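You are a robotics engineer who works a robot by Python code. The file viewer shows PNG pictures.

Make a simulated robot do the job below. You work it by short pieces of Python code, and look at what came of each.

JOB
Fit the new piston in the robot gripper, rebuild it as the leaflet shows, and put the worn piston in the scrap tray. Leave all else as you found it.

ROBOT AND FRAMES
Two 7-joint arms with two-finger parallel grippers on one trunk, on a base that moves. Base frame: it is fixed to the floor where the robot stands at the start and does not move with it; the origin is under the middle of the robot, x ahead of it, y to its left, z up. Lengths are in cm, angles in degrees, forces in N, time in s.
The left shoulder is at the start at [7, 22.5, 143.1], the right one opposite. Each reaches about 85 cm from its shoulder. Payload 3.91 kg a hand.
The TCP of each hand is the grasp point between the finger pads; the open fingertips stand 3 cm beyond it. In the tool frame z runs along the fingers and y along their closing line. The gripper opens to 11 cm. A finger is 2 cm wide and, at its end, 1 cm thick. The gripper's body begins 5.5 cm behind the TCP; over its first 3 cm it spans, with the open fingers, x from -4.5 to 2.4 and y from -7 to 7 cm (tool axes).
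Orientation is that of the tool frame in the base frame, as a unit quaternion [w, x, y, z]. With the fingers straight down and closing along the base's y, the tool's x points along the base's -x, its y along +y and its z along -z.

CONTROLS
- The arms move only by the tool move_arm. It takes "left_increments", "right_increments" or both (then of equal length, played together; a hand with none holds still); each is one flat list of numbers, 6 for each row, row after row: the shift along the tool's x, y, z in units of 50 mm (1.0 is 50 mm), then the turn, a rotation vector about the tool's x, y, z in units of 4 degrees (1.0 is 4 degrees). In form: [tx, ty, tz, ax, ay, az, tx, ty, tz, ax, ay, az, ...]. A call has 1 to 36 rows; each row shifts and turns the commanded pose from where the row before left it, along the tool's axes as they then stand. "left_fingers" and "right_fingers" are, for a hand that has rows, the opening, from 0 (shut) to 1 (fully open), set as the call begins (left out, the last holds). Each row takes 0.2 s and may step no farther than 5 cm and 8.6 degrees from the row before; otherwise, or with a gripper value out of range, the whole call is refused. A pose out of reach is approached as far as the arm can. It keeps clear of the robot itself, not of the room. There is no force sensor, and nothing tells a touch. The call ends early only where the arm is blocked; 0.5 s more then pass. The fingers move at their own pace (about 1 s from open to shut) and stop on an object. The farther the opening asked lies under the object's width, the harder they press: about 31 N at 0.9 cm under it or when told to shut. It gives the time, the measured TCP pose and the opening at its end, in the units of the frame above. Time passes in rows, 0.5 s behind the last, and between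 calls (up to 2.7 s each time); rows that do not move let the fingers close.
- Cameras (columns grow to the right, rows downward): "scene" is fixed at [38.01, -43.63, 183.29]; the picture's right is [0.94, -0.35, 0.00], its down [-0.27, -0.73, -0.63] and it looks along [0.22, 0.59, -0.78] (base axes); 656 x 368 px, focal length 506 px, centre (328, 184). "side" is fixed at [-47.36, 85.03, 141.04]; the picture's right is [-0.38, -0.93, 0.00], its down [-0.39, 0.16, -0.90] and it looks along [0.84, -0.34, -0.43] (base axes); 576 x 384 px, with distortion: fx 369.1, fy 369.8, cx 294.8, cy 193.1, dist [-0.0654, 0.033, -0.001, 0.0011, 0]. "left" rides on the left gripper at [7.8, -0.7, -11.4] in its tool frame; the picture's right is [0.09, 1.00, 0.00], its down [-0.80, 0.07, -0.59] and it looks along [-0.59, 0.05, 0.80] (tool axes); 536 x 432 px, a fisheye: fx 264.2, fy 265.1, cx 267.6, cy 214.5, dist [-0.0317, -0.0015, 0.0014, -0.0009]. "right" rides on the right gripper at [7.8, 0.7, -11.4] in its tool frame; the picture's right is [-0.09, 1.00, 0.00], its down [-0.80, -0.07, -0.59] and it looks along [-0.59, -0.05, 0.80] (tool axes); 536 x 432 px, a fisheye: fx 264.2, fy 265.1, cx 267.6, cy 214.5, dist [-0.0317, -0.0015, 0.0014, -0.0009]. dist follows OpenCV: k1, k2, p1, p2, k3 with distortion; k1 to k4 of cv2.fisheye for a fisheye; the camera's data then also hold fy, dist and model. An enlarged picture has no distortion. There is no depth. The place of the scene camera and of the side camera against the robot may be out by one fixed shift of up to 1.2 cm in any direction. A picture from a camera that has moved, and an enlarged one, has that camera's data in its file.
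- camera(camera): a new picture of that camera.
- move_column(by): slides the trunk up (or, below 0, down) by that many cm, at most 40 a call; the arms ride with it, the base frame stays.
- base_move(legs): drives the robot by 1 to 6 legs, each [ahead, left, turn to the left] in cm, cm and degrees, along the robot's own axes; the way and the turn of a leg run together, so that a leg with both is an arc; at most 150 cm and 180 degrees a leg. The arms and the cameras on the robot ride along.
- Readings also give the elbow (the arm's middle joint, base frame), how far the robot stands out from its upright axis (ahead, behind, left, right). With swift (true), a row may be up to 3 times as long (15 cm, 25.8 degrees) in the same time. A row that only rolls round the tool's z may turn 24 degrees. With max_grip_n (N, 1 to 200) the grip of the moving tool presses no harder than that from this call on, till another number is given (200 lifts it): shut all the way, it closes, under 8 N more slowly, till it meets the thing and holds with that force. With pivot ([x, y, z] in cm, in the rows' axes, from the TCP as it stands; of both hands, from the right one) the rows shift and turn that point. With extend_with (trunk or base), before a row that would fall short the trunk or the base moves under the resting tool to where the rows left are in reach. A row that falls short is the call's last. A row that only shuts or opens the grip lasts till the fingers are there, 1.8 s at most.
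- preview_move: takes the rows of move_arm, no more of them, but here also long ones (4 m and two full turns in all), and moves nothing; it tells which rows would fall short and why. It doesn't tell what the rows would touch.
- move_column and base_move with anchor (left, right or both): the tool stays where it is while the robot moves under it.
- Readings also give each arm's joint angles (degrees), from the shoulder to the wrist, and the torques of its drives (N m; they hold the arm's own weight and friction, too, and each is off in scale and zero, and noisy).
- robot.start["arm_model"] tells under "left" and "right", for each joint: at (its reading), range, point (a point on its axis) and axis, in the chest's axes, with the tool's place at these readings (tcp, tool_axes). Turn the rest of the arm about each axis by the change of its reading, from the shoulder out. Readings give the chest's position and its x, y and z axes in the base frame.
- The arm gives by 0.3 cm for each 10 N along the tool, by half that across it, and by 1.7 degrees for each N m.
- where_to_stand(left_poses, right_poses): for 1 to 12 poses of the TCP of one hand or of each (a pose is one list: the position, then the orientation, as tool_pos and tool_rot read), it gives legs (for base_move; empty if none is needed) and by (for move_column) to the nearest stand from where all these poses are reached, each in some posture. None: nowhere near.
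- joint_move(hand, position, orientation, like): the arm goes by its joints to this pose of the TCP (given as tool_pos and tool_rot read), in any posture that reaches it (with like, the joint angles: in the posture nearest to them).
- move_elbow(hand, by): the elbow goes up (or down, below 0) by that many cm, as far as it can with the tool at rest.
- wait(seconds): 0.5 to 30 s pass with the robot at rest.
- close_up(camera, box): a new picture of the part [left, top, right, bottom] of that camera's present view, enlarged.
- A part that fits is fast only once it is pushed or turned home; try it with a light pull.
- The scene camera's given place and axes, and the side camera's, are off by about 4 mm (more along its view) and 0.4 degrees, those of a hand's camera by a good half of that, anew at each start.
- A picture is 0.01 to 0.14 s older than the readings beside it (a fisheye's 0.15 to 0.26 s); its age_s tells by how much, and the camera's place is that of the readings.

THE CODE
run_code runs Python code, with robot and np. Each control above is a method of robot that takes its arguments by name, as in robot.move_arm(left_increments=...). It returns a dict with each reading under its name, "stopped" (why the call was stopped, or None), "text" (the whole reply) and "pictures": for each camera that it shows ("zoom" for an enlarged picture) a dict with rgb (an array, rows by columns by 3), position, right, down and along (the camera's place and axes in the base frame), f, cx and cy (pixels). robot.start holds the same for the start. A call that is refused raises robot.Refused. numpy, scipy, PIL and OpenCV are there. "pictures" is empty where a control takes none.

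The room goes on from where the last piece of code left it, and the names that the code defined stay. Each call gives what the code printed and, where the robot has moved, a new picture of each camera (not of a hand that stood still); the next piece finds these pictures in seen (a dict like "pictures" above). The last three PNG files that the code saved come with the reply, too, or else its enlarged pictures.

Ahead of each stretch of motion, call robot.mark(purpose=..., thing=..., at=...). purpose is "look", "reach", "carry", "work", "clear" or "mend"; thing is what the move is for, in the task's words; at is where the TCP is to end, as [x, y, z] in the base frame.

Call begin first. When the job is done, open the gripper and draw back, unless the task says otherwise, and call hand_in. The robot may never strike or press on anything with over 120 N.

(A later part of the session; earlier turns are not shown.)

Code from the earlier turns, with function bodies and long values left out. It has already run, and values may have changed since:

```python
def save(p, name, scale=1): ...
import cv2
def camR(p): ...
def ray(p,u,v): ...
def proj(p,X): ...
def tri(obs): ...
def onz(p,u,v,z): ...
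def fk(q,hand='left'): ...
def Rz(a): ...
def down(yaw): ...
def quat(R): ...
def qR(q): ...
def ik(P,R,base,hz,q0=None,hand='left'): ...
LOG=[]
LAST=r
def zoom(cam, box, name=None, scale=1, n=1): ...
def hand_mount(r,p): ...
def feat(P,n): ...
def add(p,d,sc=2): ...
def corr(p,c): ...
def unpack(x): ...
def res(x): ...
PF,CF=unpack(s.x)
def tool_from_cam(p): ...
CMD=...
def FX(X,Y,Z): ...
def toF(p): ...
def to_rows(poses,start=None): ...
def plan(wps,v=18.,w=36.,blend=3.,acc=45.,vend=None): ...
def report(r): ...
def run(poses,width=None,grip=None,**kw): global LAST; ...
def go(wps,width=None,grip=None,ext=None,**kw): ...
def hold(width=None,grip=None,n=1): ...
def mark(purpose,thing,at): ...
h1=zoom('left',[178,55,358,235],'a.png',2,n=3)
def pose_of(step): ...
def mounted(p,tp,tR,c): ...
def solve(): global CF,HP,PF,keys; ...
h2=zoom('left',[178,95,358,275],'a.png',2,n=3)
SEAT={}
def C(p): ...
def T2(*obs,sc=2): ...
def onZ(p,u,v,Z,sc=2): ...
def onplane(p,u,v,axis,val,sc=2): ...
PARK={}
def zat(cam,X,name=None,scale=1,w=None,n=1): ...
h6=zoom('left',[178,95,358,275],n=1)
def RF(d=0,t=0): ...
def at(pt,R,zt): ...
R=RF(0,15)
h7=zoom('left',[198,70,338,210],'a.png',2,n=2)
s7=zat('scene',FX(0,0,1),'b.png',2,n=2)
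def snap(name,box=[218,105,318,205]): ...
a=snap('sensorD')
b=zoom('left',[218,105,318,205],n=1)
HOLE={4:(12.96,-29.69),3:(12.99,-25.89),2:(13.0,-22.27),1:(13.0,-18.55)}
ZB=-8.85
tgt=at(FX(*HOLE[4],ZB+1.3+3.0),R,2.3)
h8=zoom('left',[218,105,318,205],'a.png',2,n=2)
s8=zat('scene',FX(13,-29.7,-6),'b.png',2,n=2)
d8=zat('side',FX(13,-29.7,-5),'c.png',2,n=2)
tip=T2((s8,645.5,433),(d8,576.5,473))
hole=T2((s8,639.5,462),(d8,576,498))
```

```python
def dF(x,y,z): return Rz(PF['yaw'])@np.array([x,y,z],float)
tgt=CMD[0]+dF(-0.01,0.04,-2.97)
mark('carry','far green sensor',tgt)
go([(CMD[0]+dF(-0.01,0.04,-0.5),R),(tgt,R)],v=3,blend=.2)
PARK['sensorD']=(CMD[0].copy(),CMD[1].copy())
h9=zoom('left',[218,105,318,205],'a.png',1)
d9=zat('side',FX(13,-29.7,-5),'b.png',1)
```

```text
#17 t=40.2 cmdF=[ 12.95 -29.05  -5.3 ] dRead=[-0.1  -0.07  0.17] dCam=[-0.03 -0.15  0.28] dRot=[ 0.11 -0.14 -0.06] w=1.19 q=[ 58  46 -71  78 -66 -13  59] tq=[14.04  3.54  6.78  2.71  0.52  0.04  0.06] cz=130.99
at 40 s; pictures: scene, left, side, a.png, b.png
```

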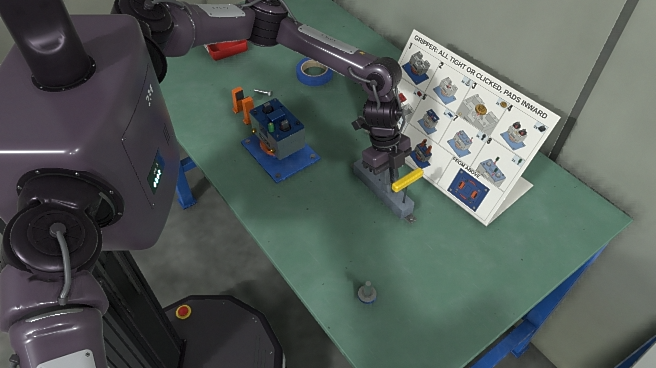

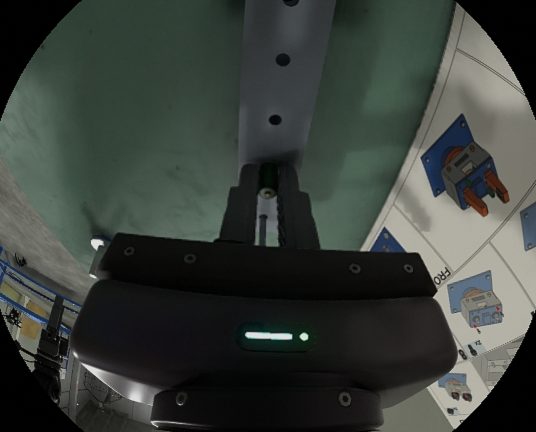

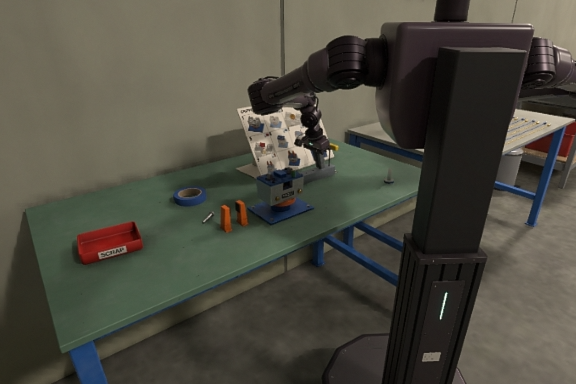

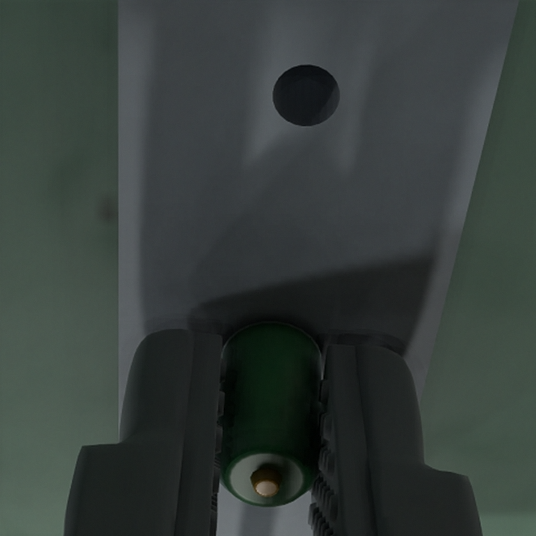

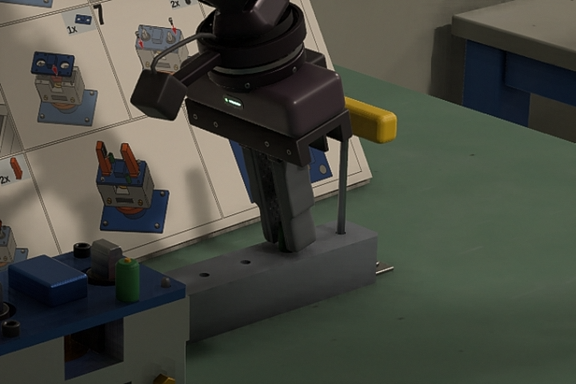

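```python
def prev(wps,**kw):
    t=robot.preview_move(left_increments=to_rows(plan(wps,**kw)))['text']; print(t); return t.startswith('every row')
mark('clear','far green sensor',CMD[0]+[0,0,3])
hold(width=2.3)
tgt=at(FX(-3.3,-2.9,1.3),R,2.3)
wps=[(CMD[0]+[0,0,2.5],R,10),(FX(11,-24,7.5),R),(tgt+[0,0,4.0],R),(tgt+[0,0,1.5],R,8),(tgt,R,4)]
assert prev(wps,blend=[1,4,1.2,0])
mark('reach','near green sensor',tgt)
go(wps,blend=[1,4,1.2,0])
h9=zoom('left',[218,105,318,205],'a.png',1)
```

```text
#18 t=41.0 cmdF=[ 12.95 -29.05  -5.3 ] dRead=[-0.14 -0.1   0.06] dCam=[-0.11 -0.27 -0.09] dRot=[ 0.09 -0.17 -0.09] w=2.26 q=[ 58  46 -71  78 -66 -13  59] tq=[14.91  4.57  7.75  3.22  0.53 -0.02 -0.02] cz=130.98 
every row is in reach
#19 t=44.8 cmdF=[-3.3  -2.3   3.52] dRead=[-0.22  0.03  0.03] dCam=[-0.03 -0.01  0.1 ] dRot=[ 0.14 -0.04 -0.09] w=2.26 q=[ 56 113 -85 138 -49  -3  58] tq=[ 0.53  6.87  5.06  1.84  0.49  0.   -0.08] cz=130.99
at 45 s; pictures: scene, left, side, a.png
```

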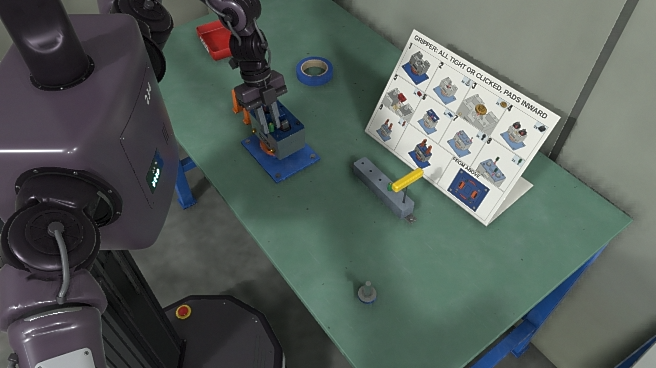

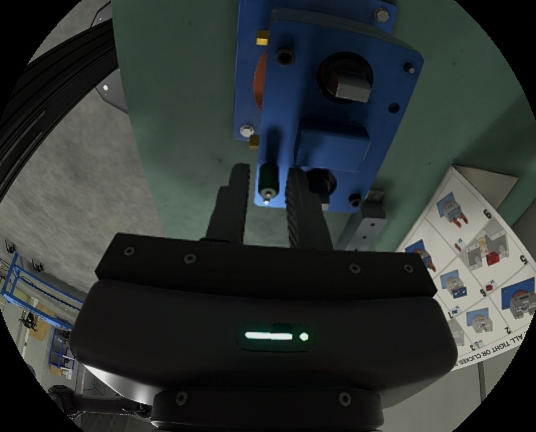

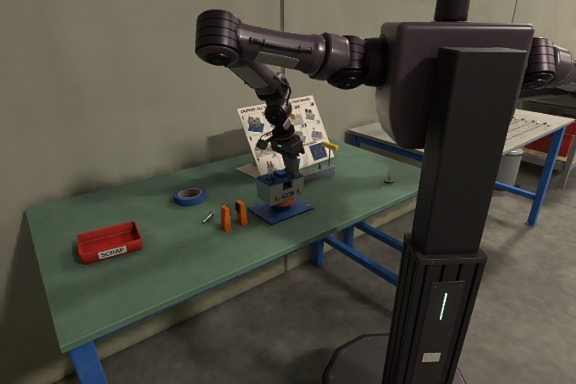

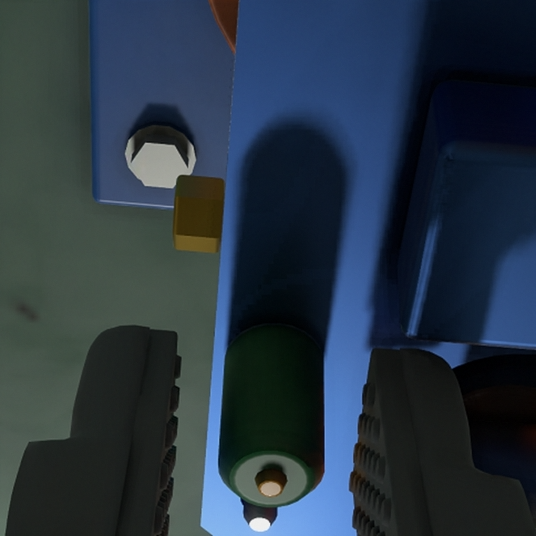

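```python
hold(width=0)
a=snap('sensorC')
mark('work','near green sensor',CMD[0]+[0,0,2])
tgt=at(FX(*HOLE[3],ZB+1.3+2.7),R,2.3)+dF(0,0.04,0)
go([(CMD[0]+[0,0,0.7],R)],v=1.5)
assert LAST['left_grip_width']>1.1
b=zoom('left',[218,105,318,205],n=1)
save(np.hstack([a['rgb'],b['rgb']]),'a.png')
```

```text
#20 t=46.3 cmdF=[-3.3  -2.3   3.52] dRead=[-0.12 -0.01  0.12] dCam=[-0.09 -0.08  0.12] dRot=[ 0.09 -0.06  0.05] w=1.16 q=[ 56 114 -85 138 -49  -3  58] tq=[-0.9   6.39  3.8   2.98  0.17  0.5  -0.01] cz=130.99 
#21 t=47.3 cmdF=[-3.3  -2.3   4.22] dRead=[-0.23 -0.16 -0.01] dCam=[-0.07 -0.1  -0.02] dRot=[ 0.22 -0.19 -0.05] w=1.16 q=[ 56 114 -84 139 -50  -2  58] tq=[1.14 6.45 4.89 2.68 0.53 0.52 0.06] cz=130.99
at 47 s; pictures: scene, left, side, a.png
```

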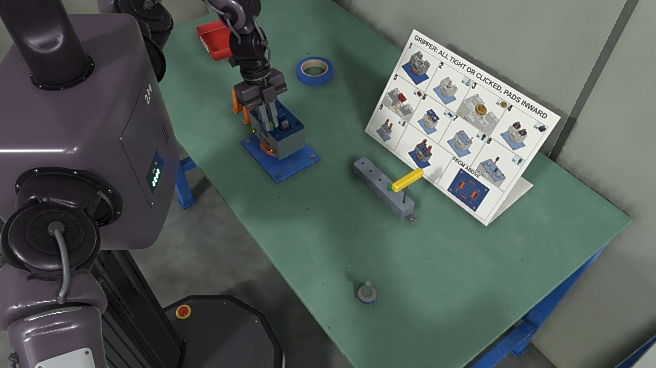

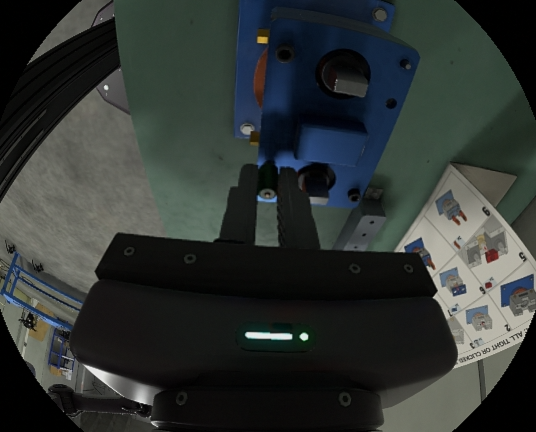

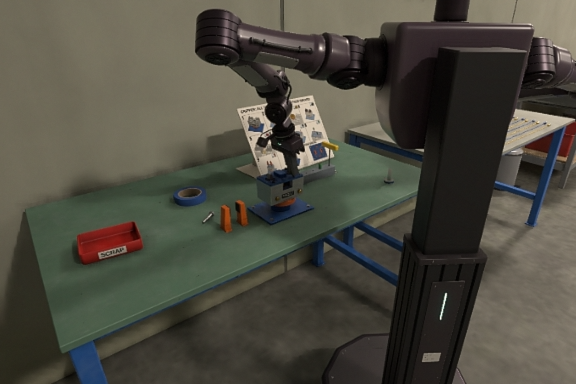

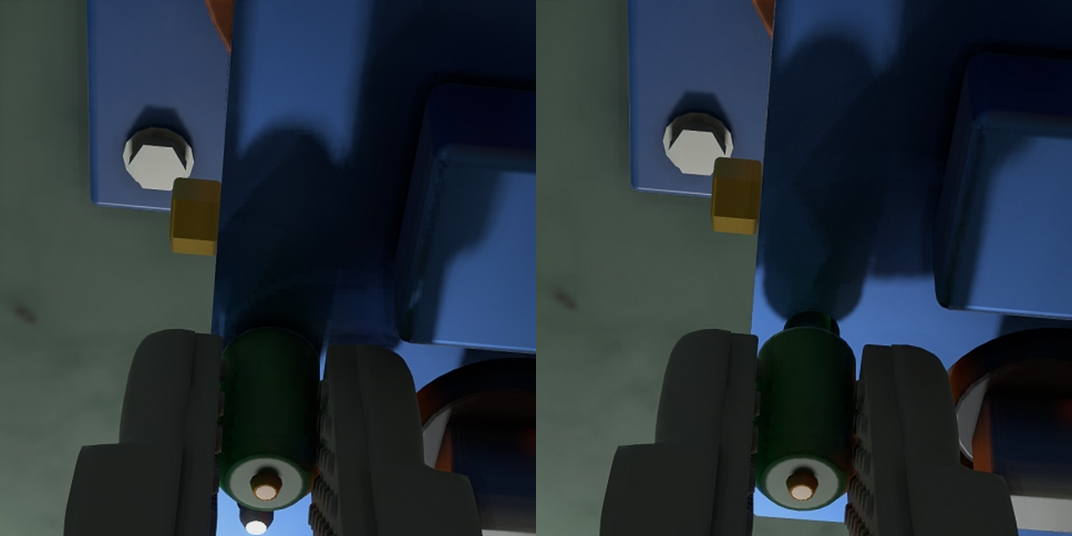

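```python
wps=[(CMD[0]+[0,0,1.8],R,5),(CMD[0]+[0,0,3.9],R),(FX(12,-22,7.5),R),(tgt+[0,0,2],R),(tgt,R,8)]
assert prev(wps,blend=[0,1,4,1])
mark('carry','near green sensor',tgt)
go(wps,blend=[0,1,4,1])
h8=zoom('left',[218,105,318,205],'a.png',1,n=2)
s8=zat('scene',FX(13,-29.7,-6),'b.png',2,n=2)
d8=zat('side',FX(13,-29.7,-5),'c.png',2,n=2)
```

```text
every row is in reach
#22 t=51.3 cmdF=[ 12.99 -25.25  -2.63] dRead=[-0.1  -0.13  0.19] dCam=[-0.1  -0.15  0.28] dRot=[ 0.16 -0.04 -0.09] w=1.16 q=[ 60  54 -72  86 -67 -10  61] tq=[14.28  5.21  7.62  2.78  0.45  0.15 -0.06] cz=131.07
at 51 s; pictures: scene, left, side, a.png, b.png, c.png
```

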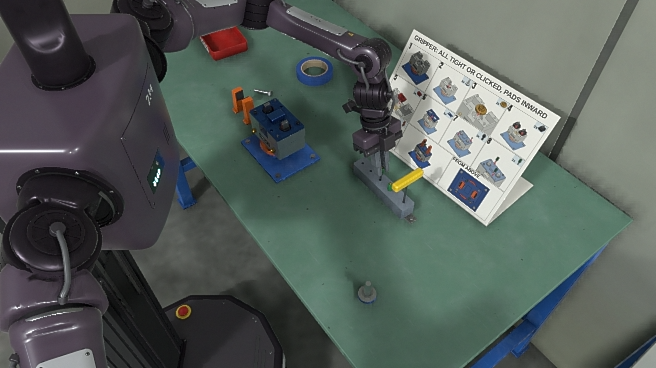

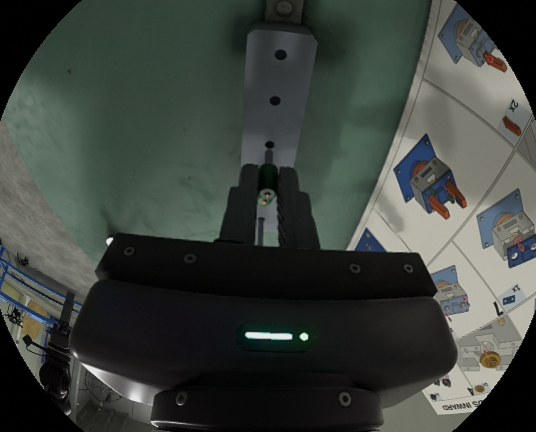

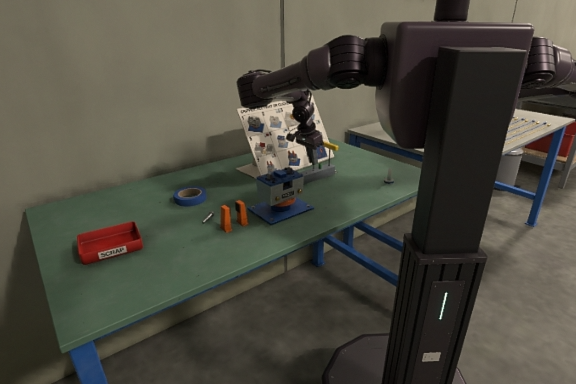

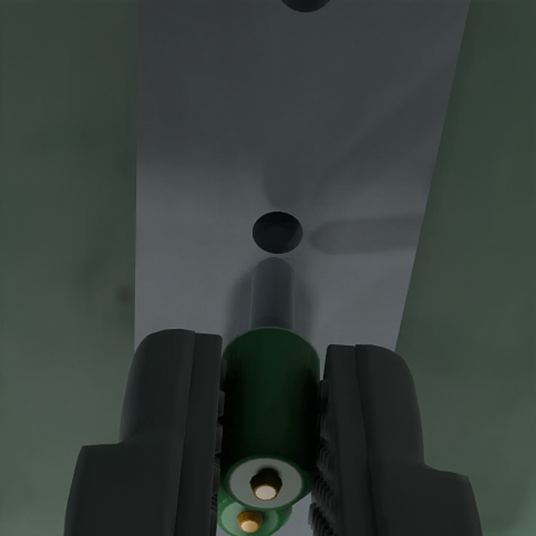

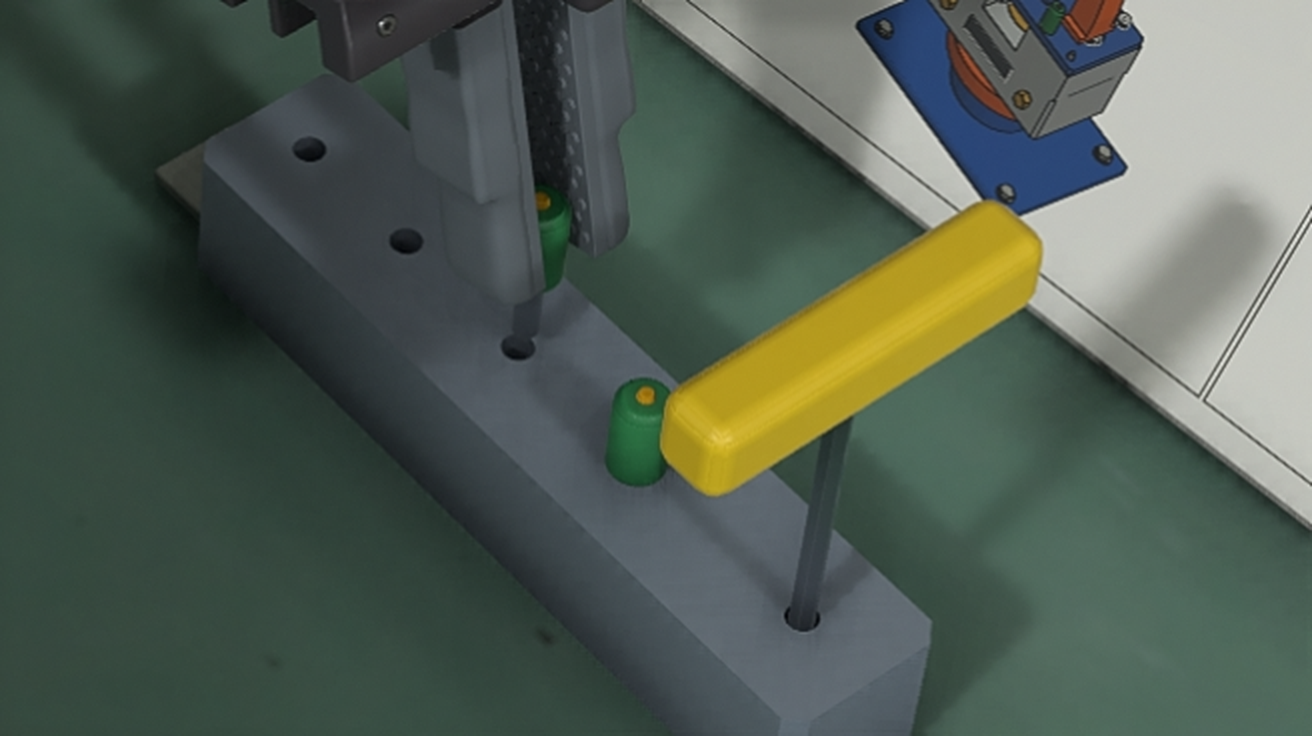

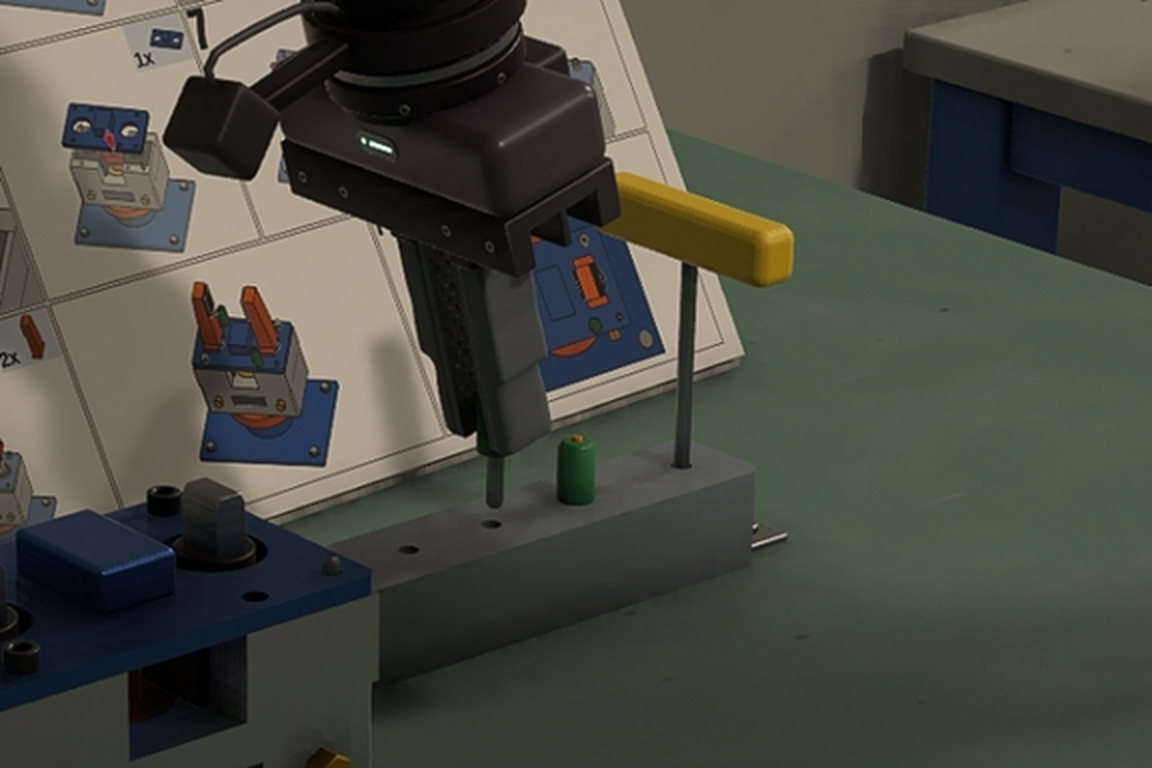

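```python
tip=T2((s8,524,329),(d8,495,505)); hole=T2((s8,518,347),(d8,491,524))
print(tip,hole,tip[0]-hole[0])
hh=onZ(h8,277.5,232,hole[0][2],sc=1); ht=onZ(h8,273,272,tip[0][2],sc=1); print(hh,ht,ht-hh)
d=-(0.5*(tip[0]-hole[0])+0.5*(ht-hh)); print(d)
assert np.abs(d[:2]).max()<0.25
tgt=CMD[0]+dF(d[0],d[1],-2.7)
mark('carry','near green sensor',tgt)
go([(CMD[0]+dF(d[0],d[1],-0.25),R),(tgt,R)],v=3,blend=.1)
PARK['sensorC']=(CMD[0].copy(),CMD[1].copy())
h9=zoom('left',[218,105,318,205],'a.png',1)
d9=zat('side',FX(13,-29.7,-5),'b.png',1)
```

```text
(array([ 12.98, -26.01,  -8.19]), [0.04, 0.04]) (array([ 13.  , -25.89,  -8.86]), [0.02, 0.02]) [-0.02 -0.12  0.68]
[ 13.02 -25.79  -8.86] [ 12.98 -25.97  -8.19] [-0.03 -0.18  0.68]
[ 0.02  0.15 -0.68]
#23 t=52.8 cmdF=[ 13.01 -25.11  -5.33] dRead=[-0.16 -0.14  0.31] dCam=[ 0.   -0.14  0.27] dRot=[ 0.07  0.   -0.04] w=1.16 q=[ 57  53 -73  84 -64 -10  59] tq=[13.01  5.94  7.04  2.39  0.3  -0.11 -0.02] cz=131.08
at 53 s; pictures: scene, left, side, a.png, b.png
```

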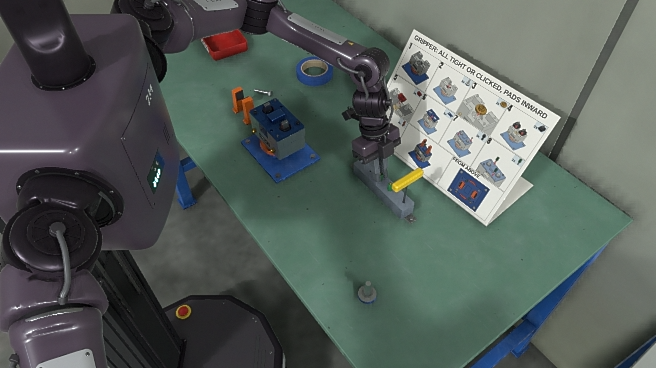

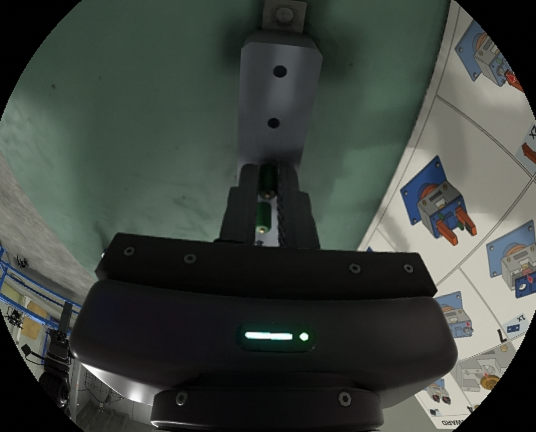

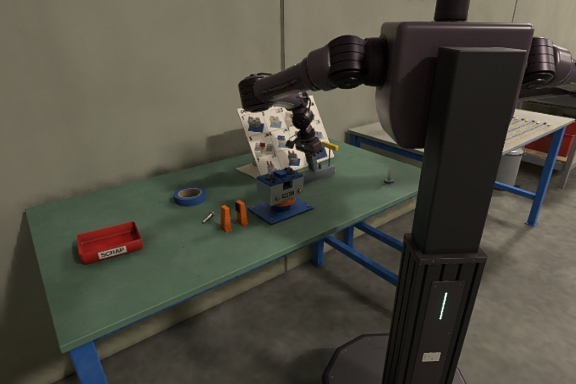

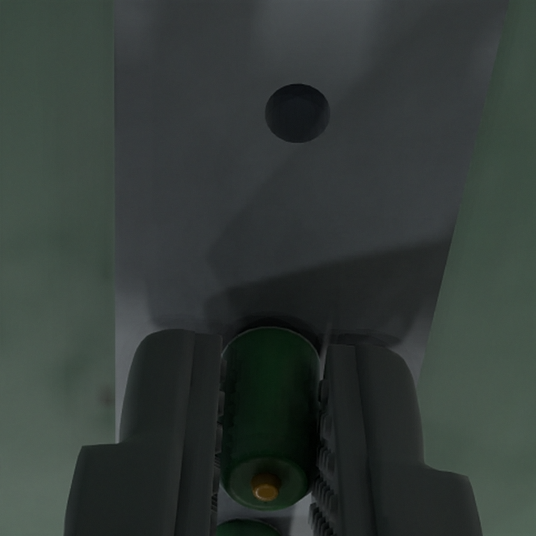

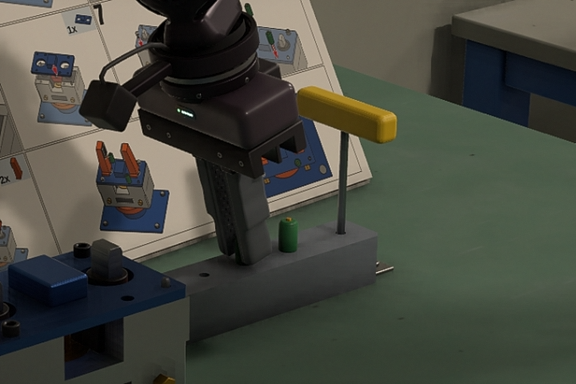

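```python
hl=T2((s8,694,447),(d8,775,256))[0]; print(hl, onZ(s8,851,350,-0.3), 'shaft',T2((s8,836,428),(d8,689,268)),T2((s8,803,618),(d8,682.5,463)))
tgt=FX(12.98,-34.6,-1.3)
mark('clear','near green sensor',CMD[0]+[0,0,3])
wps=[(CMD[0]+[0,0,4.0],RF(0,12),10),(FX(12.98,-30,-1.0),RF(0,3),12),(tgt,RF(),8)]
ps=[(CMD[0],CMD[1])]*3+plan(wps,blend=[1.5,1])
print(robot.preview_move(left_increments=to_rows(ps))['text'])
mark('reach','hex key',tgt)
run(ps,width=10.6)
h10=zoom('left',[148,80,388,280],'a.png',2,n=2)
s10=zat('scene',FX(13,-34.7,-3),'b.png',2,n=2)
d10=zat('side',FX(13,-34.7,-3),'c.png',2,n=2)
```

```text
[  8.98 -34.64  -0.31] [ 12.88 -34.68  -0.3 ] shaft (array([ 12.81, -34.79,  -1.99]), [0.33, 0.33]) (array([ 12.97, -34.66,  -8.81]), [0.0, 0.0])
every row is in reach
#24 t=56.7 cmdF=[ 12.98 -34.6   -1.3 ] dRead=[ 0.02 -0.18  0.23] dCam=[-0.02 -0.11  0.2 ] dRot=[ 0.07 -0.19 -0.01] w=10.54 q=[ 80  26 -96  60 -77  -3  72] tq=[18.86  0.61  5.91  0.42 -0.08  0.05 -0.04] cz=131.19
at 57 s; pictures: scene, left, side, a.png, b.png, c.png
```

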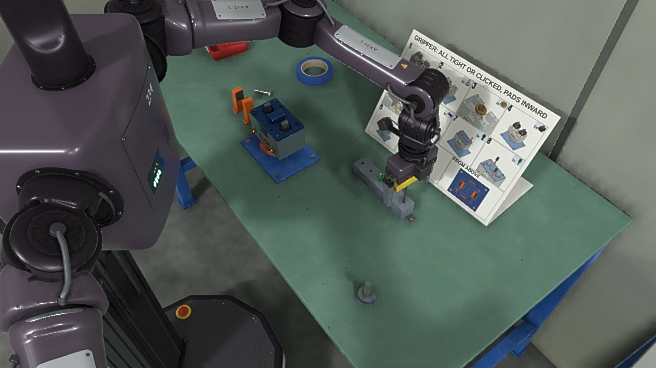

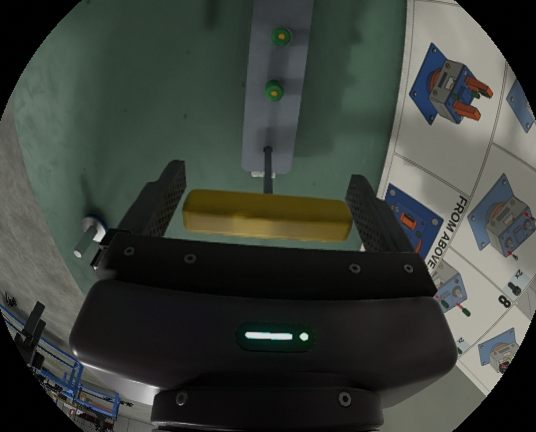

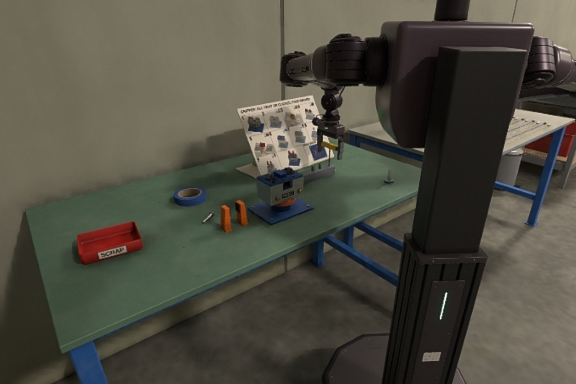

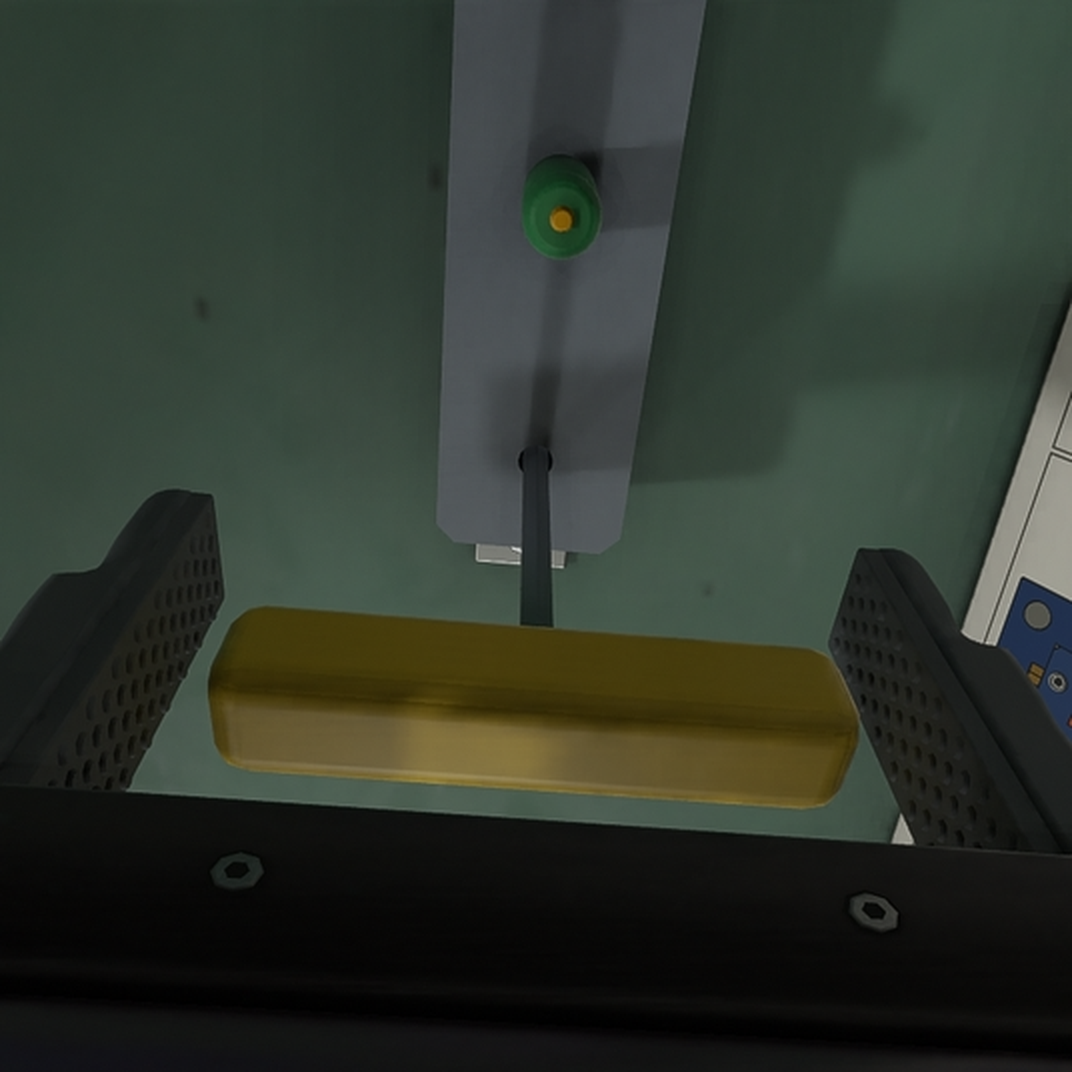

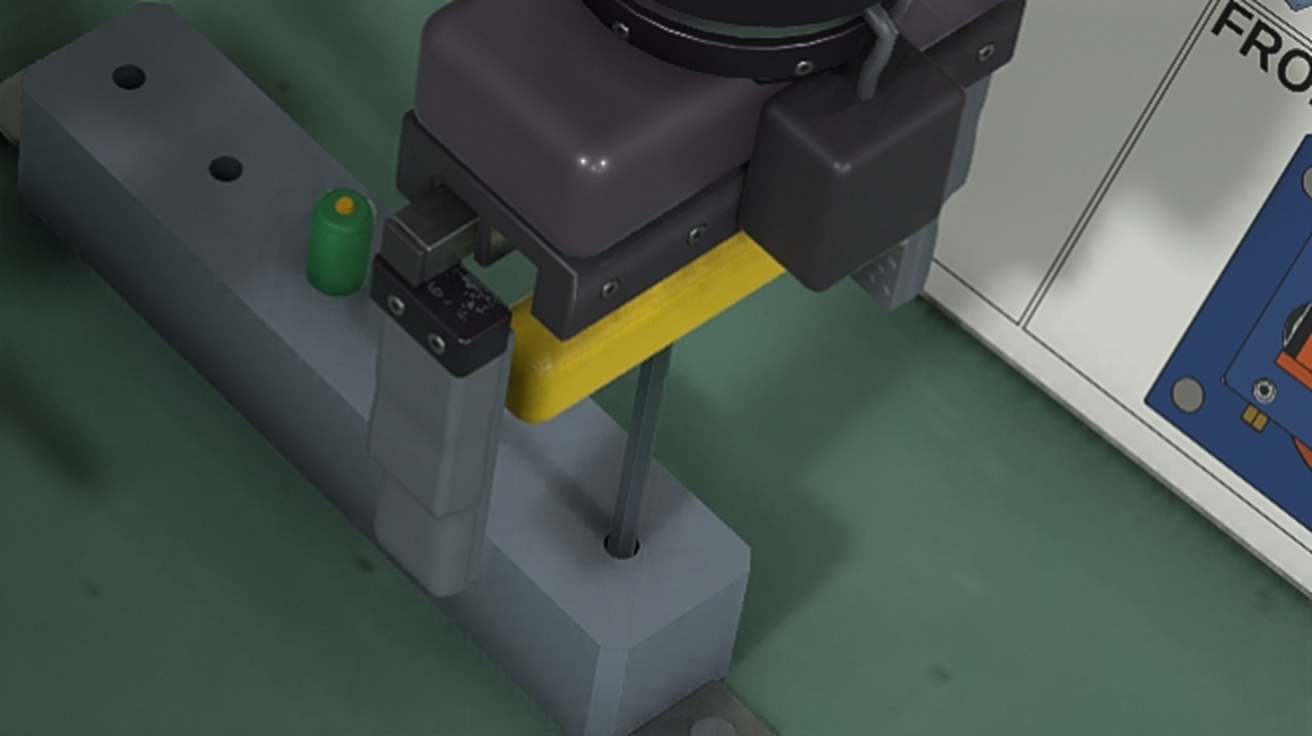

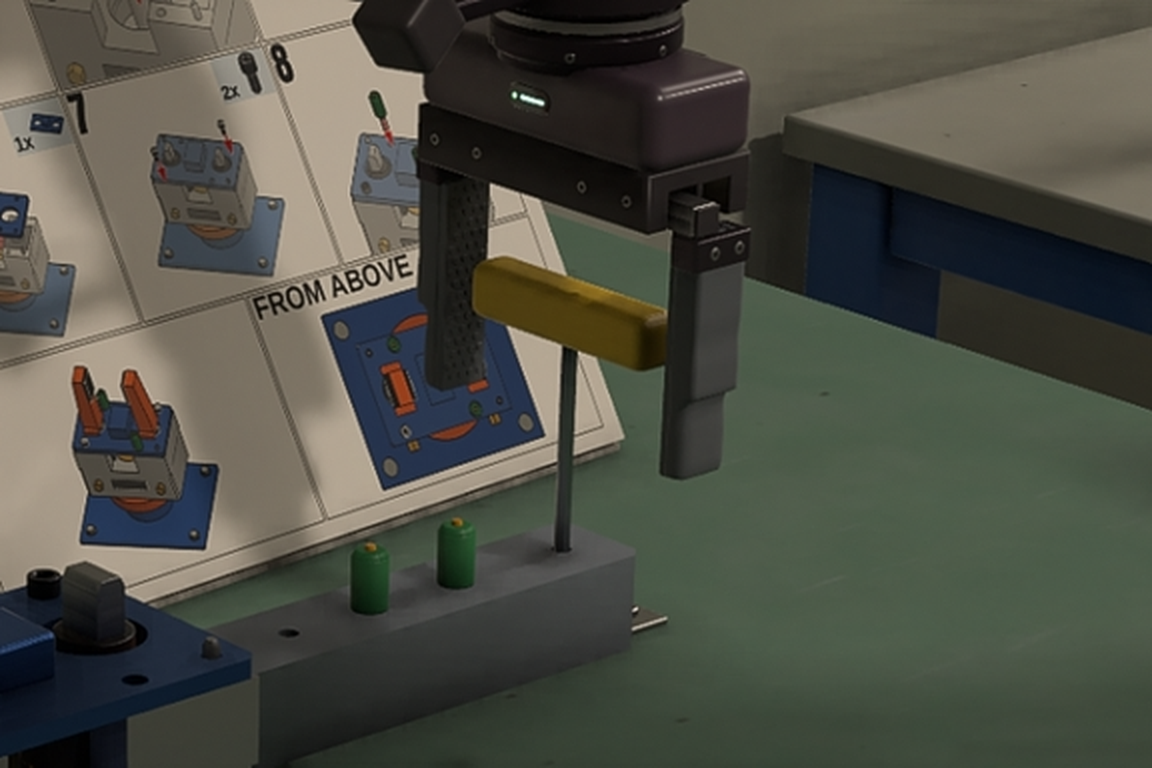

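```python
print('keyhole by hand cam',onZ(h10,536,461,ZB),'sensor4 top',onZ(h10,561,220,ZB+2.2),T2((s10,344,203),(d10,457,519)))
print('shaft',T2((s10,622,545),(d10,562,548)))
print('handle by hand cam',onZ(h10,238,768,0.45),onZ(h10,815,808,0.45),onplane(h10,258,606,2,-1.1),onplane(h10,815,649,2,-1.1))
print('tips',T2((s10,890,311),(d10,484,381)))
D=np.array([Rz(PF['yaw']).T@(np.array(L['r']['left_tool_pos'])-L['cmd'][0]) for L in LOG]); D2=np.array([Rz(PF['yaw']).T@(L['pc']-L['cmd'][0]) for L in LOG])
print(D.mean(0),D.std(0),D2.mean(0),D2.std(0),(D-D2).std(0))
```

```text
keyhole by hand cam [ 12.97 -34.49  -8.85] sensor4 top [ 12.92 -29.52  -6.65] (array([ 11.24, -27.34,  -4.97]), [0.73, 0.73])
shaft (array([ 12.97, -34.64,  -8.82]), [0.01, 0.01])
handle by hand cam [  9.05 -35.35   0.45] [ 16.94 -35.33   0.45] [  9.08 -33.74  -1.1 ] [ 16.88 -33.72  -1.1 ]
tips (array([ 18.37, -35.73,  -4.41]), [0.05, 0.05])
[-0.09 -0.1   0.11] [0.08 0.1  0.08] [-0.04 -0.11  0.07] [0.08 0.08 0.12] [0.08 0.09 0.09]
at 57 s; pictures: none, as the robot has not moved
```

```python
mark('reach','hex key',CMD[0])
run([(CMD[0]+dF(0,0.07,0),RF())],width=0)
PARK['key']=(CMD[0].copy(),CMD[1].copy())
hk=zoom('left',[238,135,298,195],n=4); 
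PARK['key_h']=zoom('left',[148,80,388,280],n=2)
def rect(p,cx,cy,Z,half=0.8,n=400,gain=None):
    """top view about (cx,cy) on plane Z: right = +X, up = +Y"""
    g=(np.arange(n)+.5)/n*2*half-half; XX,YY=np.meshgrid(cx+g,cy-g)
    P=np.stack([XX,YY,np.full_like(XX,Z)],-1).reshape(-1,3)@Rz(PF['yaw']).T+np.array([PF['fx'],PF['fy'],PF['fz']])
    uv=(proj(C(p),P)-.5).astype(np.float32).reshape(n,n,2)
    im=cv2.remap(p['rgb'],uv[...,0],uv[...,1],cv2.INTER_CUBIC)
    return bright(im,gain) if gain else im
def bright(im,g=2.0): return (255*np.clip(im/255.*g,0,1)**0.7).astype(np.uint8)
sB=zat('scene',FX(0,0,1),n=6)
save(np.vstack([np.hstack([rect(h2,-3.25,4.8,.5,gain=3),rect(h1,-3.25,4.8,.5,gain=3),rect(sB,-3.25,4.8,.5,gain=3)]),np.hstack([rect(h6,3.25,-4.8,.5,gain=3),rect(h1,3.25,-4.8,.5,gain=3),rect(sB,3.25,-4.8,.5,gain=3)])]),'a.png')
save(bright(hk['rgb']),'b.png',1.5)
```

```text
#25 t=58.0 cmdF=[ 12.98 -34.53  -1.3 ] dRead=[-0.04 -0.25  0.26] dCam=[-0.05 -0.2   0.01] dRot=[ 0.3  -0.11 -0.06] w=8.41 q=[ 80  26 -96  60 -77  -3  72] tq=[17.35  1.25  5.44  1.   -0.2  -0.11  0.06] cz=131.19
at 58 s; pictures: scene, left, side, a.png, b.png
```

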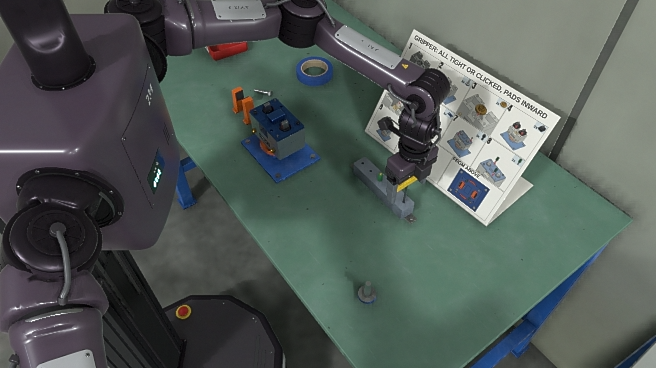

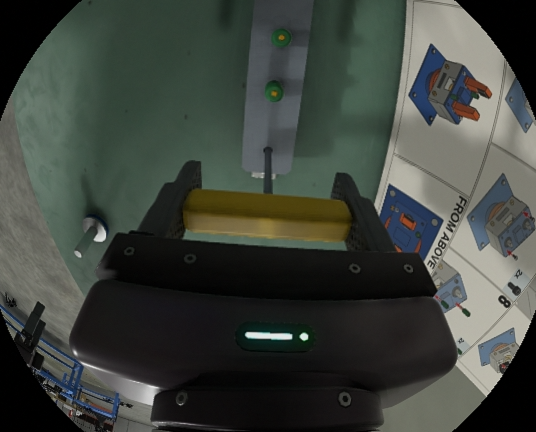

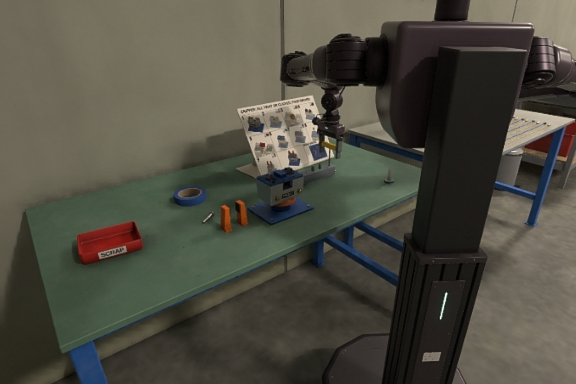

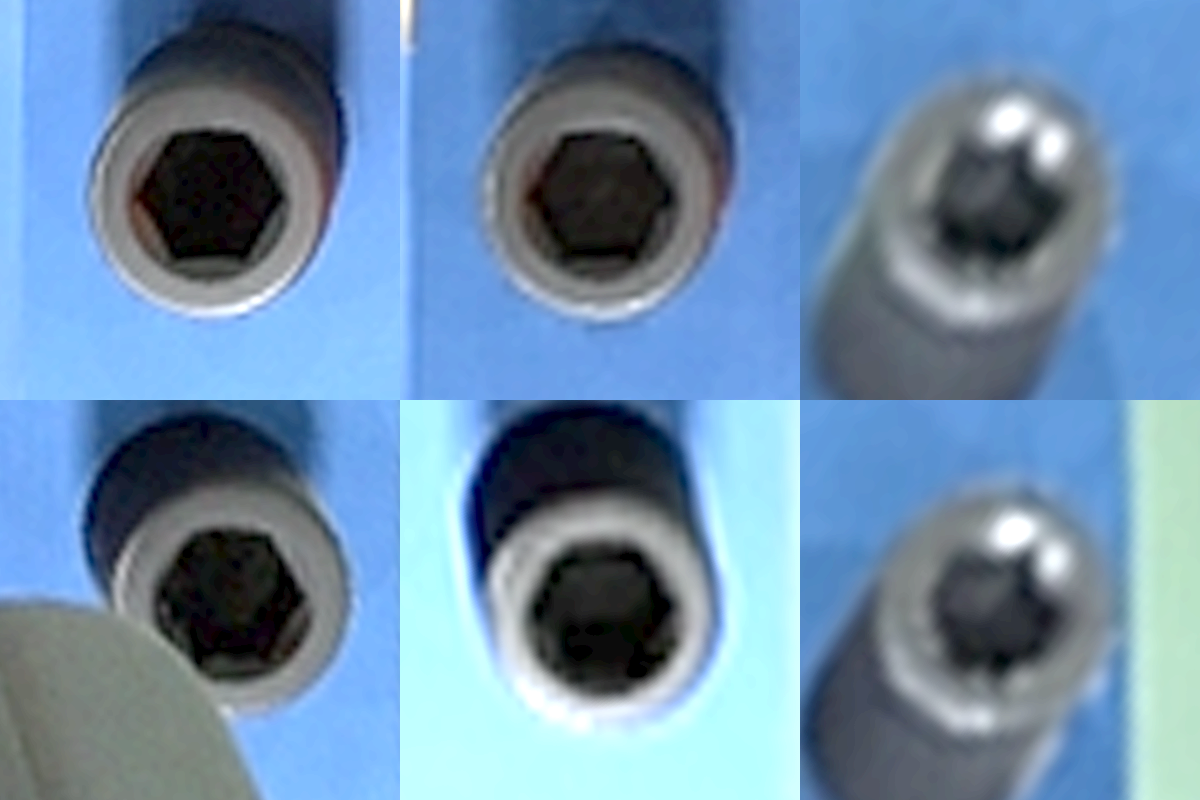

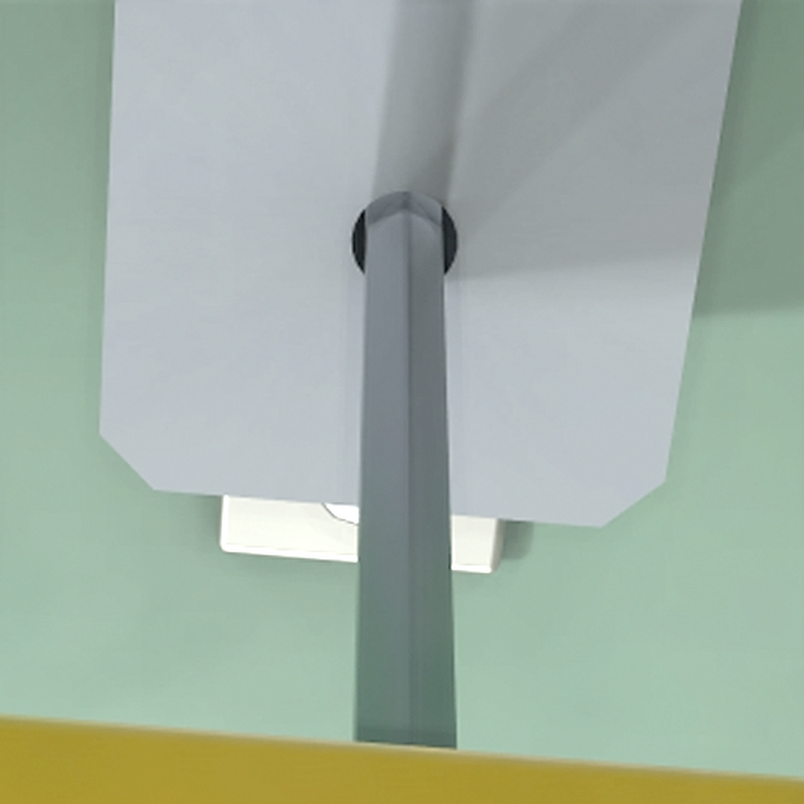

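```python
tgt=FX(3.25,-4.8,12.4)
wps=[(CMD[0]+[0,0,3.4],RF(),6),(CMD[0]+[0,0,7.5],RF(-15)),(FX(9,-22,13.3),RF(-110)),(FX(3.25,-4.8,13.3),RF(-200)),(tgt,RF(-210),5)]
ps=plan(wps,blend=[0,2,4,1],w=41); print(len(ps))
assert prev(wps,blend=[0,2,4,1],w=41)
mark('carry','hex key',tgt)
run(ps)
h11=zoom('left',[238,115,298,175],'a.png',2,n=3)
s11=zat('scene',FX(3.25,-4.8,2),'b.png',2,n=3)
d11=zat('side',FX(3.25,-4.8,2),'c.png',2,n=3)
```

```text
31
left hand would fall short: row 27, 28, 29 (row 27: joint 3, 5 at its end (1 is at the shoulder); short by 1.4 cm and 6.0 degrees; another posture of the arm reaches the last pose; with extend_with the robot looks for a place from which the rows are in reach)
Traceback (most recent call last):
  File "code34", line 5, in <module>
    assert prev(wps,blend=[0,2,4,1],w=41)
           ~~~~^^^^^^^^^^^^^^^^^^^^^^^^^^
AssertionError
at 58 s; pictures: scene, side
```

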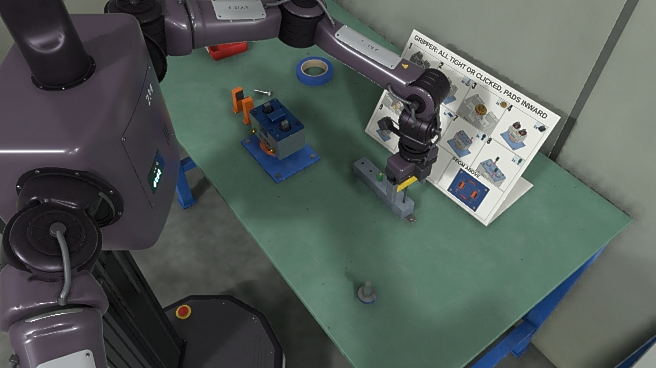

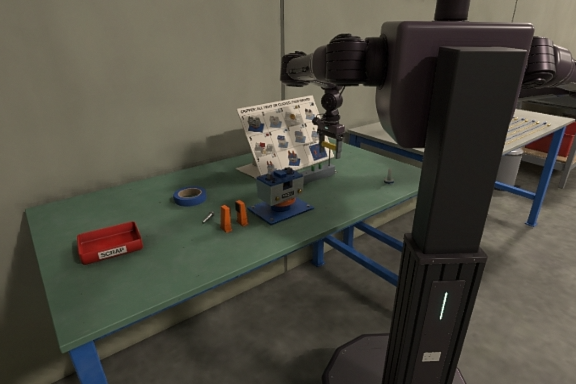

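```python
base=(18.7,20.7,-19.9)
T=dict(key=(FX(13,-34.6,-1.3),RF()),B=(FX(3.25,-4.8,11),RF()),Bh=(FX(3.25,-4.8,13.3),RF()),A=(FX(-3.25,4.8,11),RF()),Ah=(FX(-3.25,4.8,14),RF()),h2=(FX(13,-22.3,-5.8),RF()),h1=(FX(13,-18.6,-5.8),RF()),sA=(FX(-3.25,4.8,3),RF()),cov=(FX(-3,-23,-8.5),RF()))
for hz in (131,136,139,142):
    print(hz,{k:(round(float(e),1),int(m),int(q[3]),int(q[4])) for k,v in T.items() for q,e,m in [ik(v[0],v[1],base,hz,q0=[30,110,-60,120,-50,0,60])]})
for d1,d2 in ((-15,-110),(0,-30),(-60,-190)):
    wps=[(CMD[0]+[0,0,3.4],RF(),6),(CMD[0]+[0,0,7.5],RF(d1)),(FX(9,-22,13.3),RF(d2)),(FX(3.25,-4.8,13.3),RF(min(d2-20,-90))),(tgt,RF(min(d2-20,-90)),5)]
    prev(wps,blend=[0,2,4,1],w=41)
```

```text
131 {'key': (0.0, 17, 62, -66), 'B': (0.0, 13, 130, -58), 'Bh': (0.0, 12, 131, -60), 'A': (0.0, 1, 142, -60), 'Ah': (0.0, 0, 143, -64), 'h2': (0.0, 19, 79, -64), 'h1': (0.0, 19, 83, -64), 'sA': (0.0, 7, 136, -50), 'cov': (0.0, 19, 104, -64)}
136 {'key': (0.0, 18, 54, -65), 'B': (0.0, 1, 124, -82), 'Bh': (0.0, 14, 129, -57), 'A': (0.0, 4, 139, -54), 'Ah': (0.0, 2, 141, -58), 'h2': (0.0, 21, 71, -62), 'h1': (0.0, 21, 76, -62), 'sA': (0.0, 13, 130, -43), 'cov': (0.0, 22, 96, -61)}
139 {'key': (0.0, 19, 47, -64), 'B': (0.0, 6, 122, -77), 'Bh': (0.0, 2, 124, -81), 'A': (0.0, 7, 136, -50), 'Ah': (0.0, 4, 139, -54), 'h2': (0.0, 23, 65, -60), 'h1': (0.0, 23, 70, -60), 'sA': (0.0, 17, 126, -39), 'cov': (0.0, 24, 90, -59)}
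142 {'key': (0.0, 19, 39, -64), 'B': (0.0, 11, 119, -72), 'Bh': (0.0, 7, 121, -76), 'A': (0.0, 10, 133, -45), 'Ah': (0.0, 7, 136, -50), 'h2': (0.0, 24, 58, -59), 'h1': (0.0, 25, 64, -58), 'sA': (0.0, 21, 122, -37), 'cov': (0.0, 26, 84, -57)}
left hand would fall short: row 22, 23, 24 (row 22: joint 3, 5 at its end (1 is at the shoulder); short by 0.8 cm and 1.0 degrees; another posture of the arm reaches the last pose; with extend_with the robot looks for a place from which the rows are in reach)
left hand would fall short: row 16, 17, 18 (row 16: joint 3, 5 at its end (1 is at the shoulder); short by 1.8 cm and 6.0 degrees; another posture of the arm reaches the last pose; with extend_with the robot looks for a place from which the rows are in reach)
left hand would fall short: row 32, 33, 34 (row 32: joint 3, 5 at its end (1 is at the shoulder); short by 0.8 cm and 1.0 degrees; another posture of the arm reaches the last pose; with extend_with the robot looks for a place from which the rows are in reach)
at 58 s; pictures: scene, side
```

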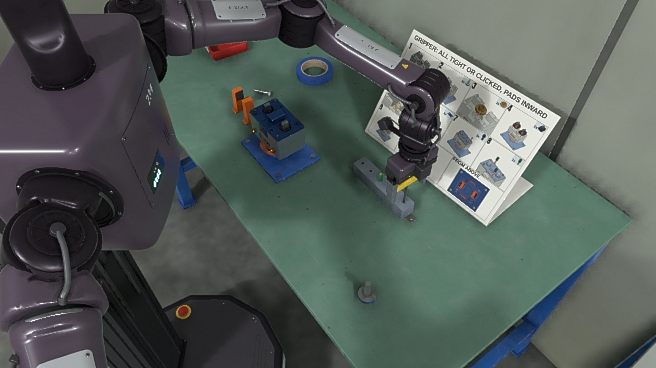

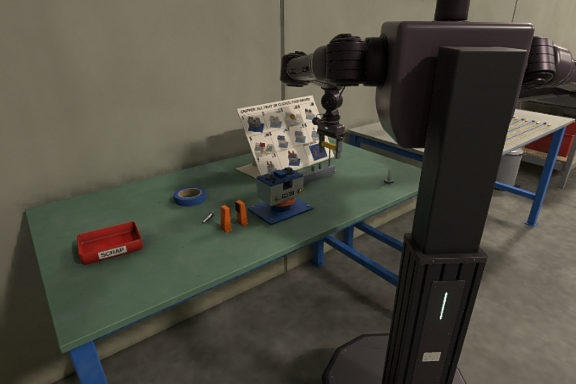

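```python
mark('carry','hex key',CMD[0]+[0,0,10])
r=robot.move_column(by=10); LAST=r
CMD[0]=CMD[0]+[0,0,10]; report(r)
h11=zoom('left',[238,115,298,175],'a.png',1,n=3)
s11=zat('scene',CMD[0]-[0,0,8],'b.png',2,n=3)
d11=zat('side',CMD[0]-[0,0,7],'c.png',2,n=3)
```

```text
#26 t=60.0 cmdF=[ 12.98 -34.53   8.7 ] dRead=[-0.05 -0.11  0.04] dCam=[ 0.02 -0.21  0.1 ] dRot=[ 0.44  0.05 -0.03] w=8.4 q=[ 80  26 -96  60 -77  -3  72] tq=[19.46  1.41  7.08  1.17 -0.1  -0.14  0.02] cz=140.92
at 60 s; pictures: scene, right, left, side, a.png, b.png, c.png
```

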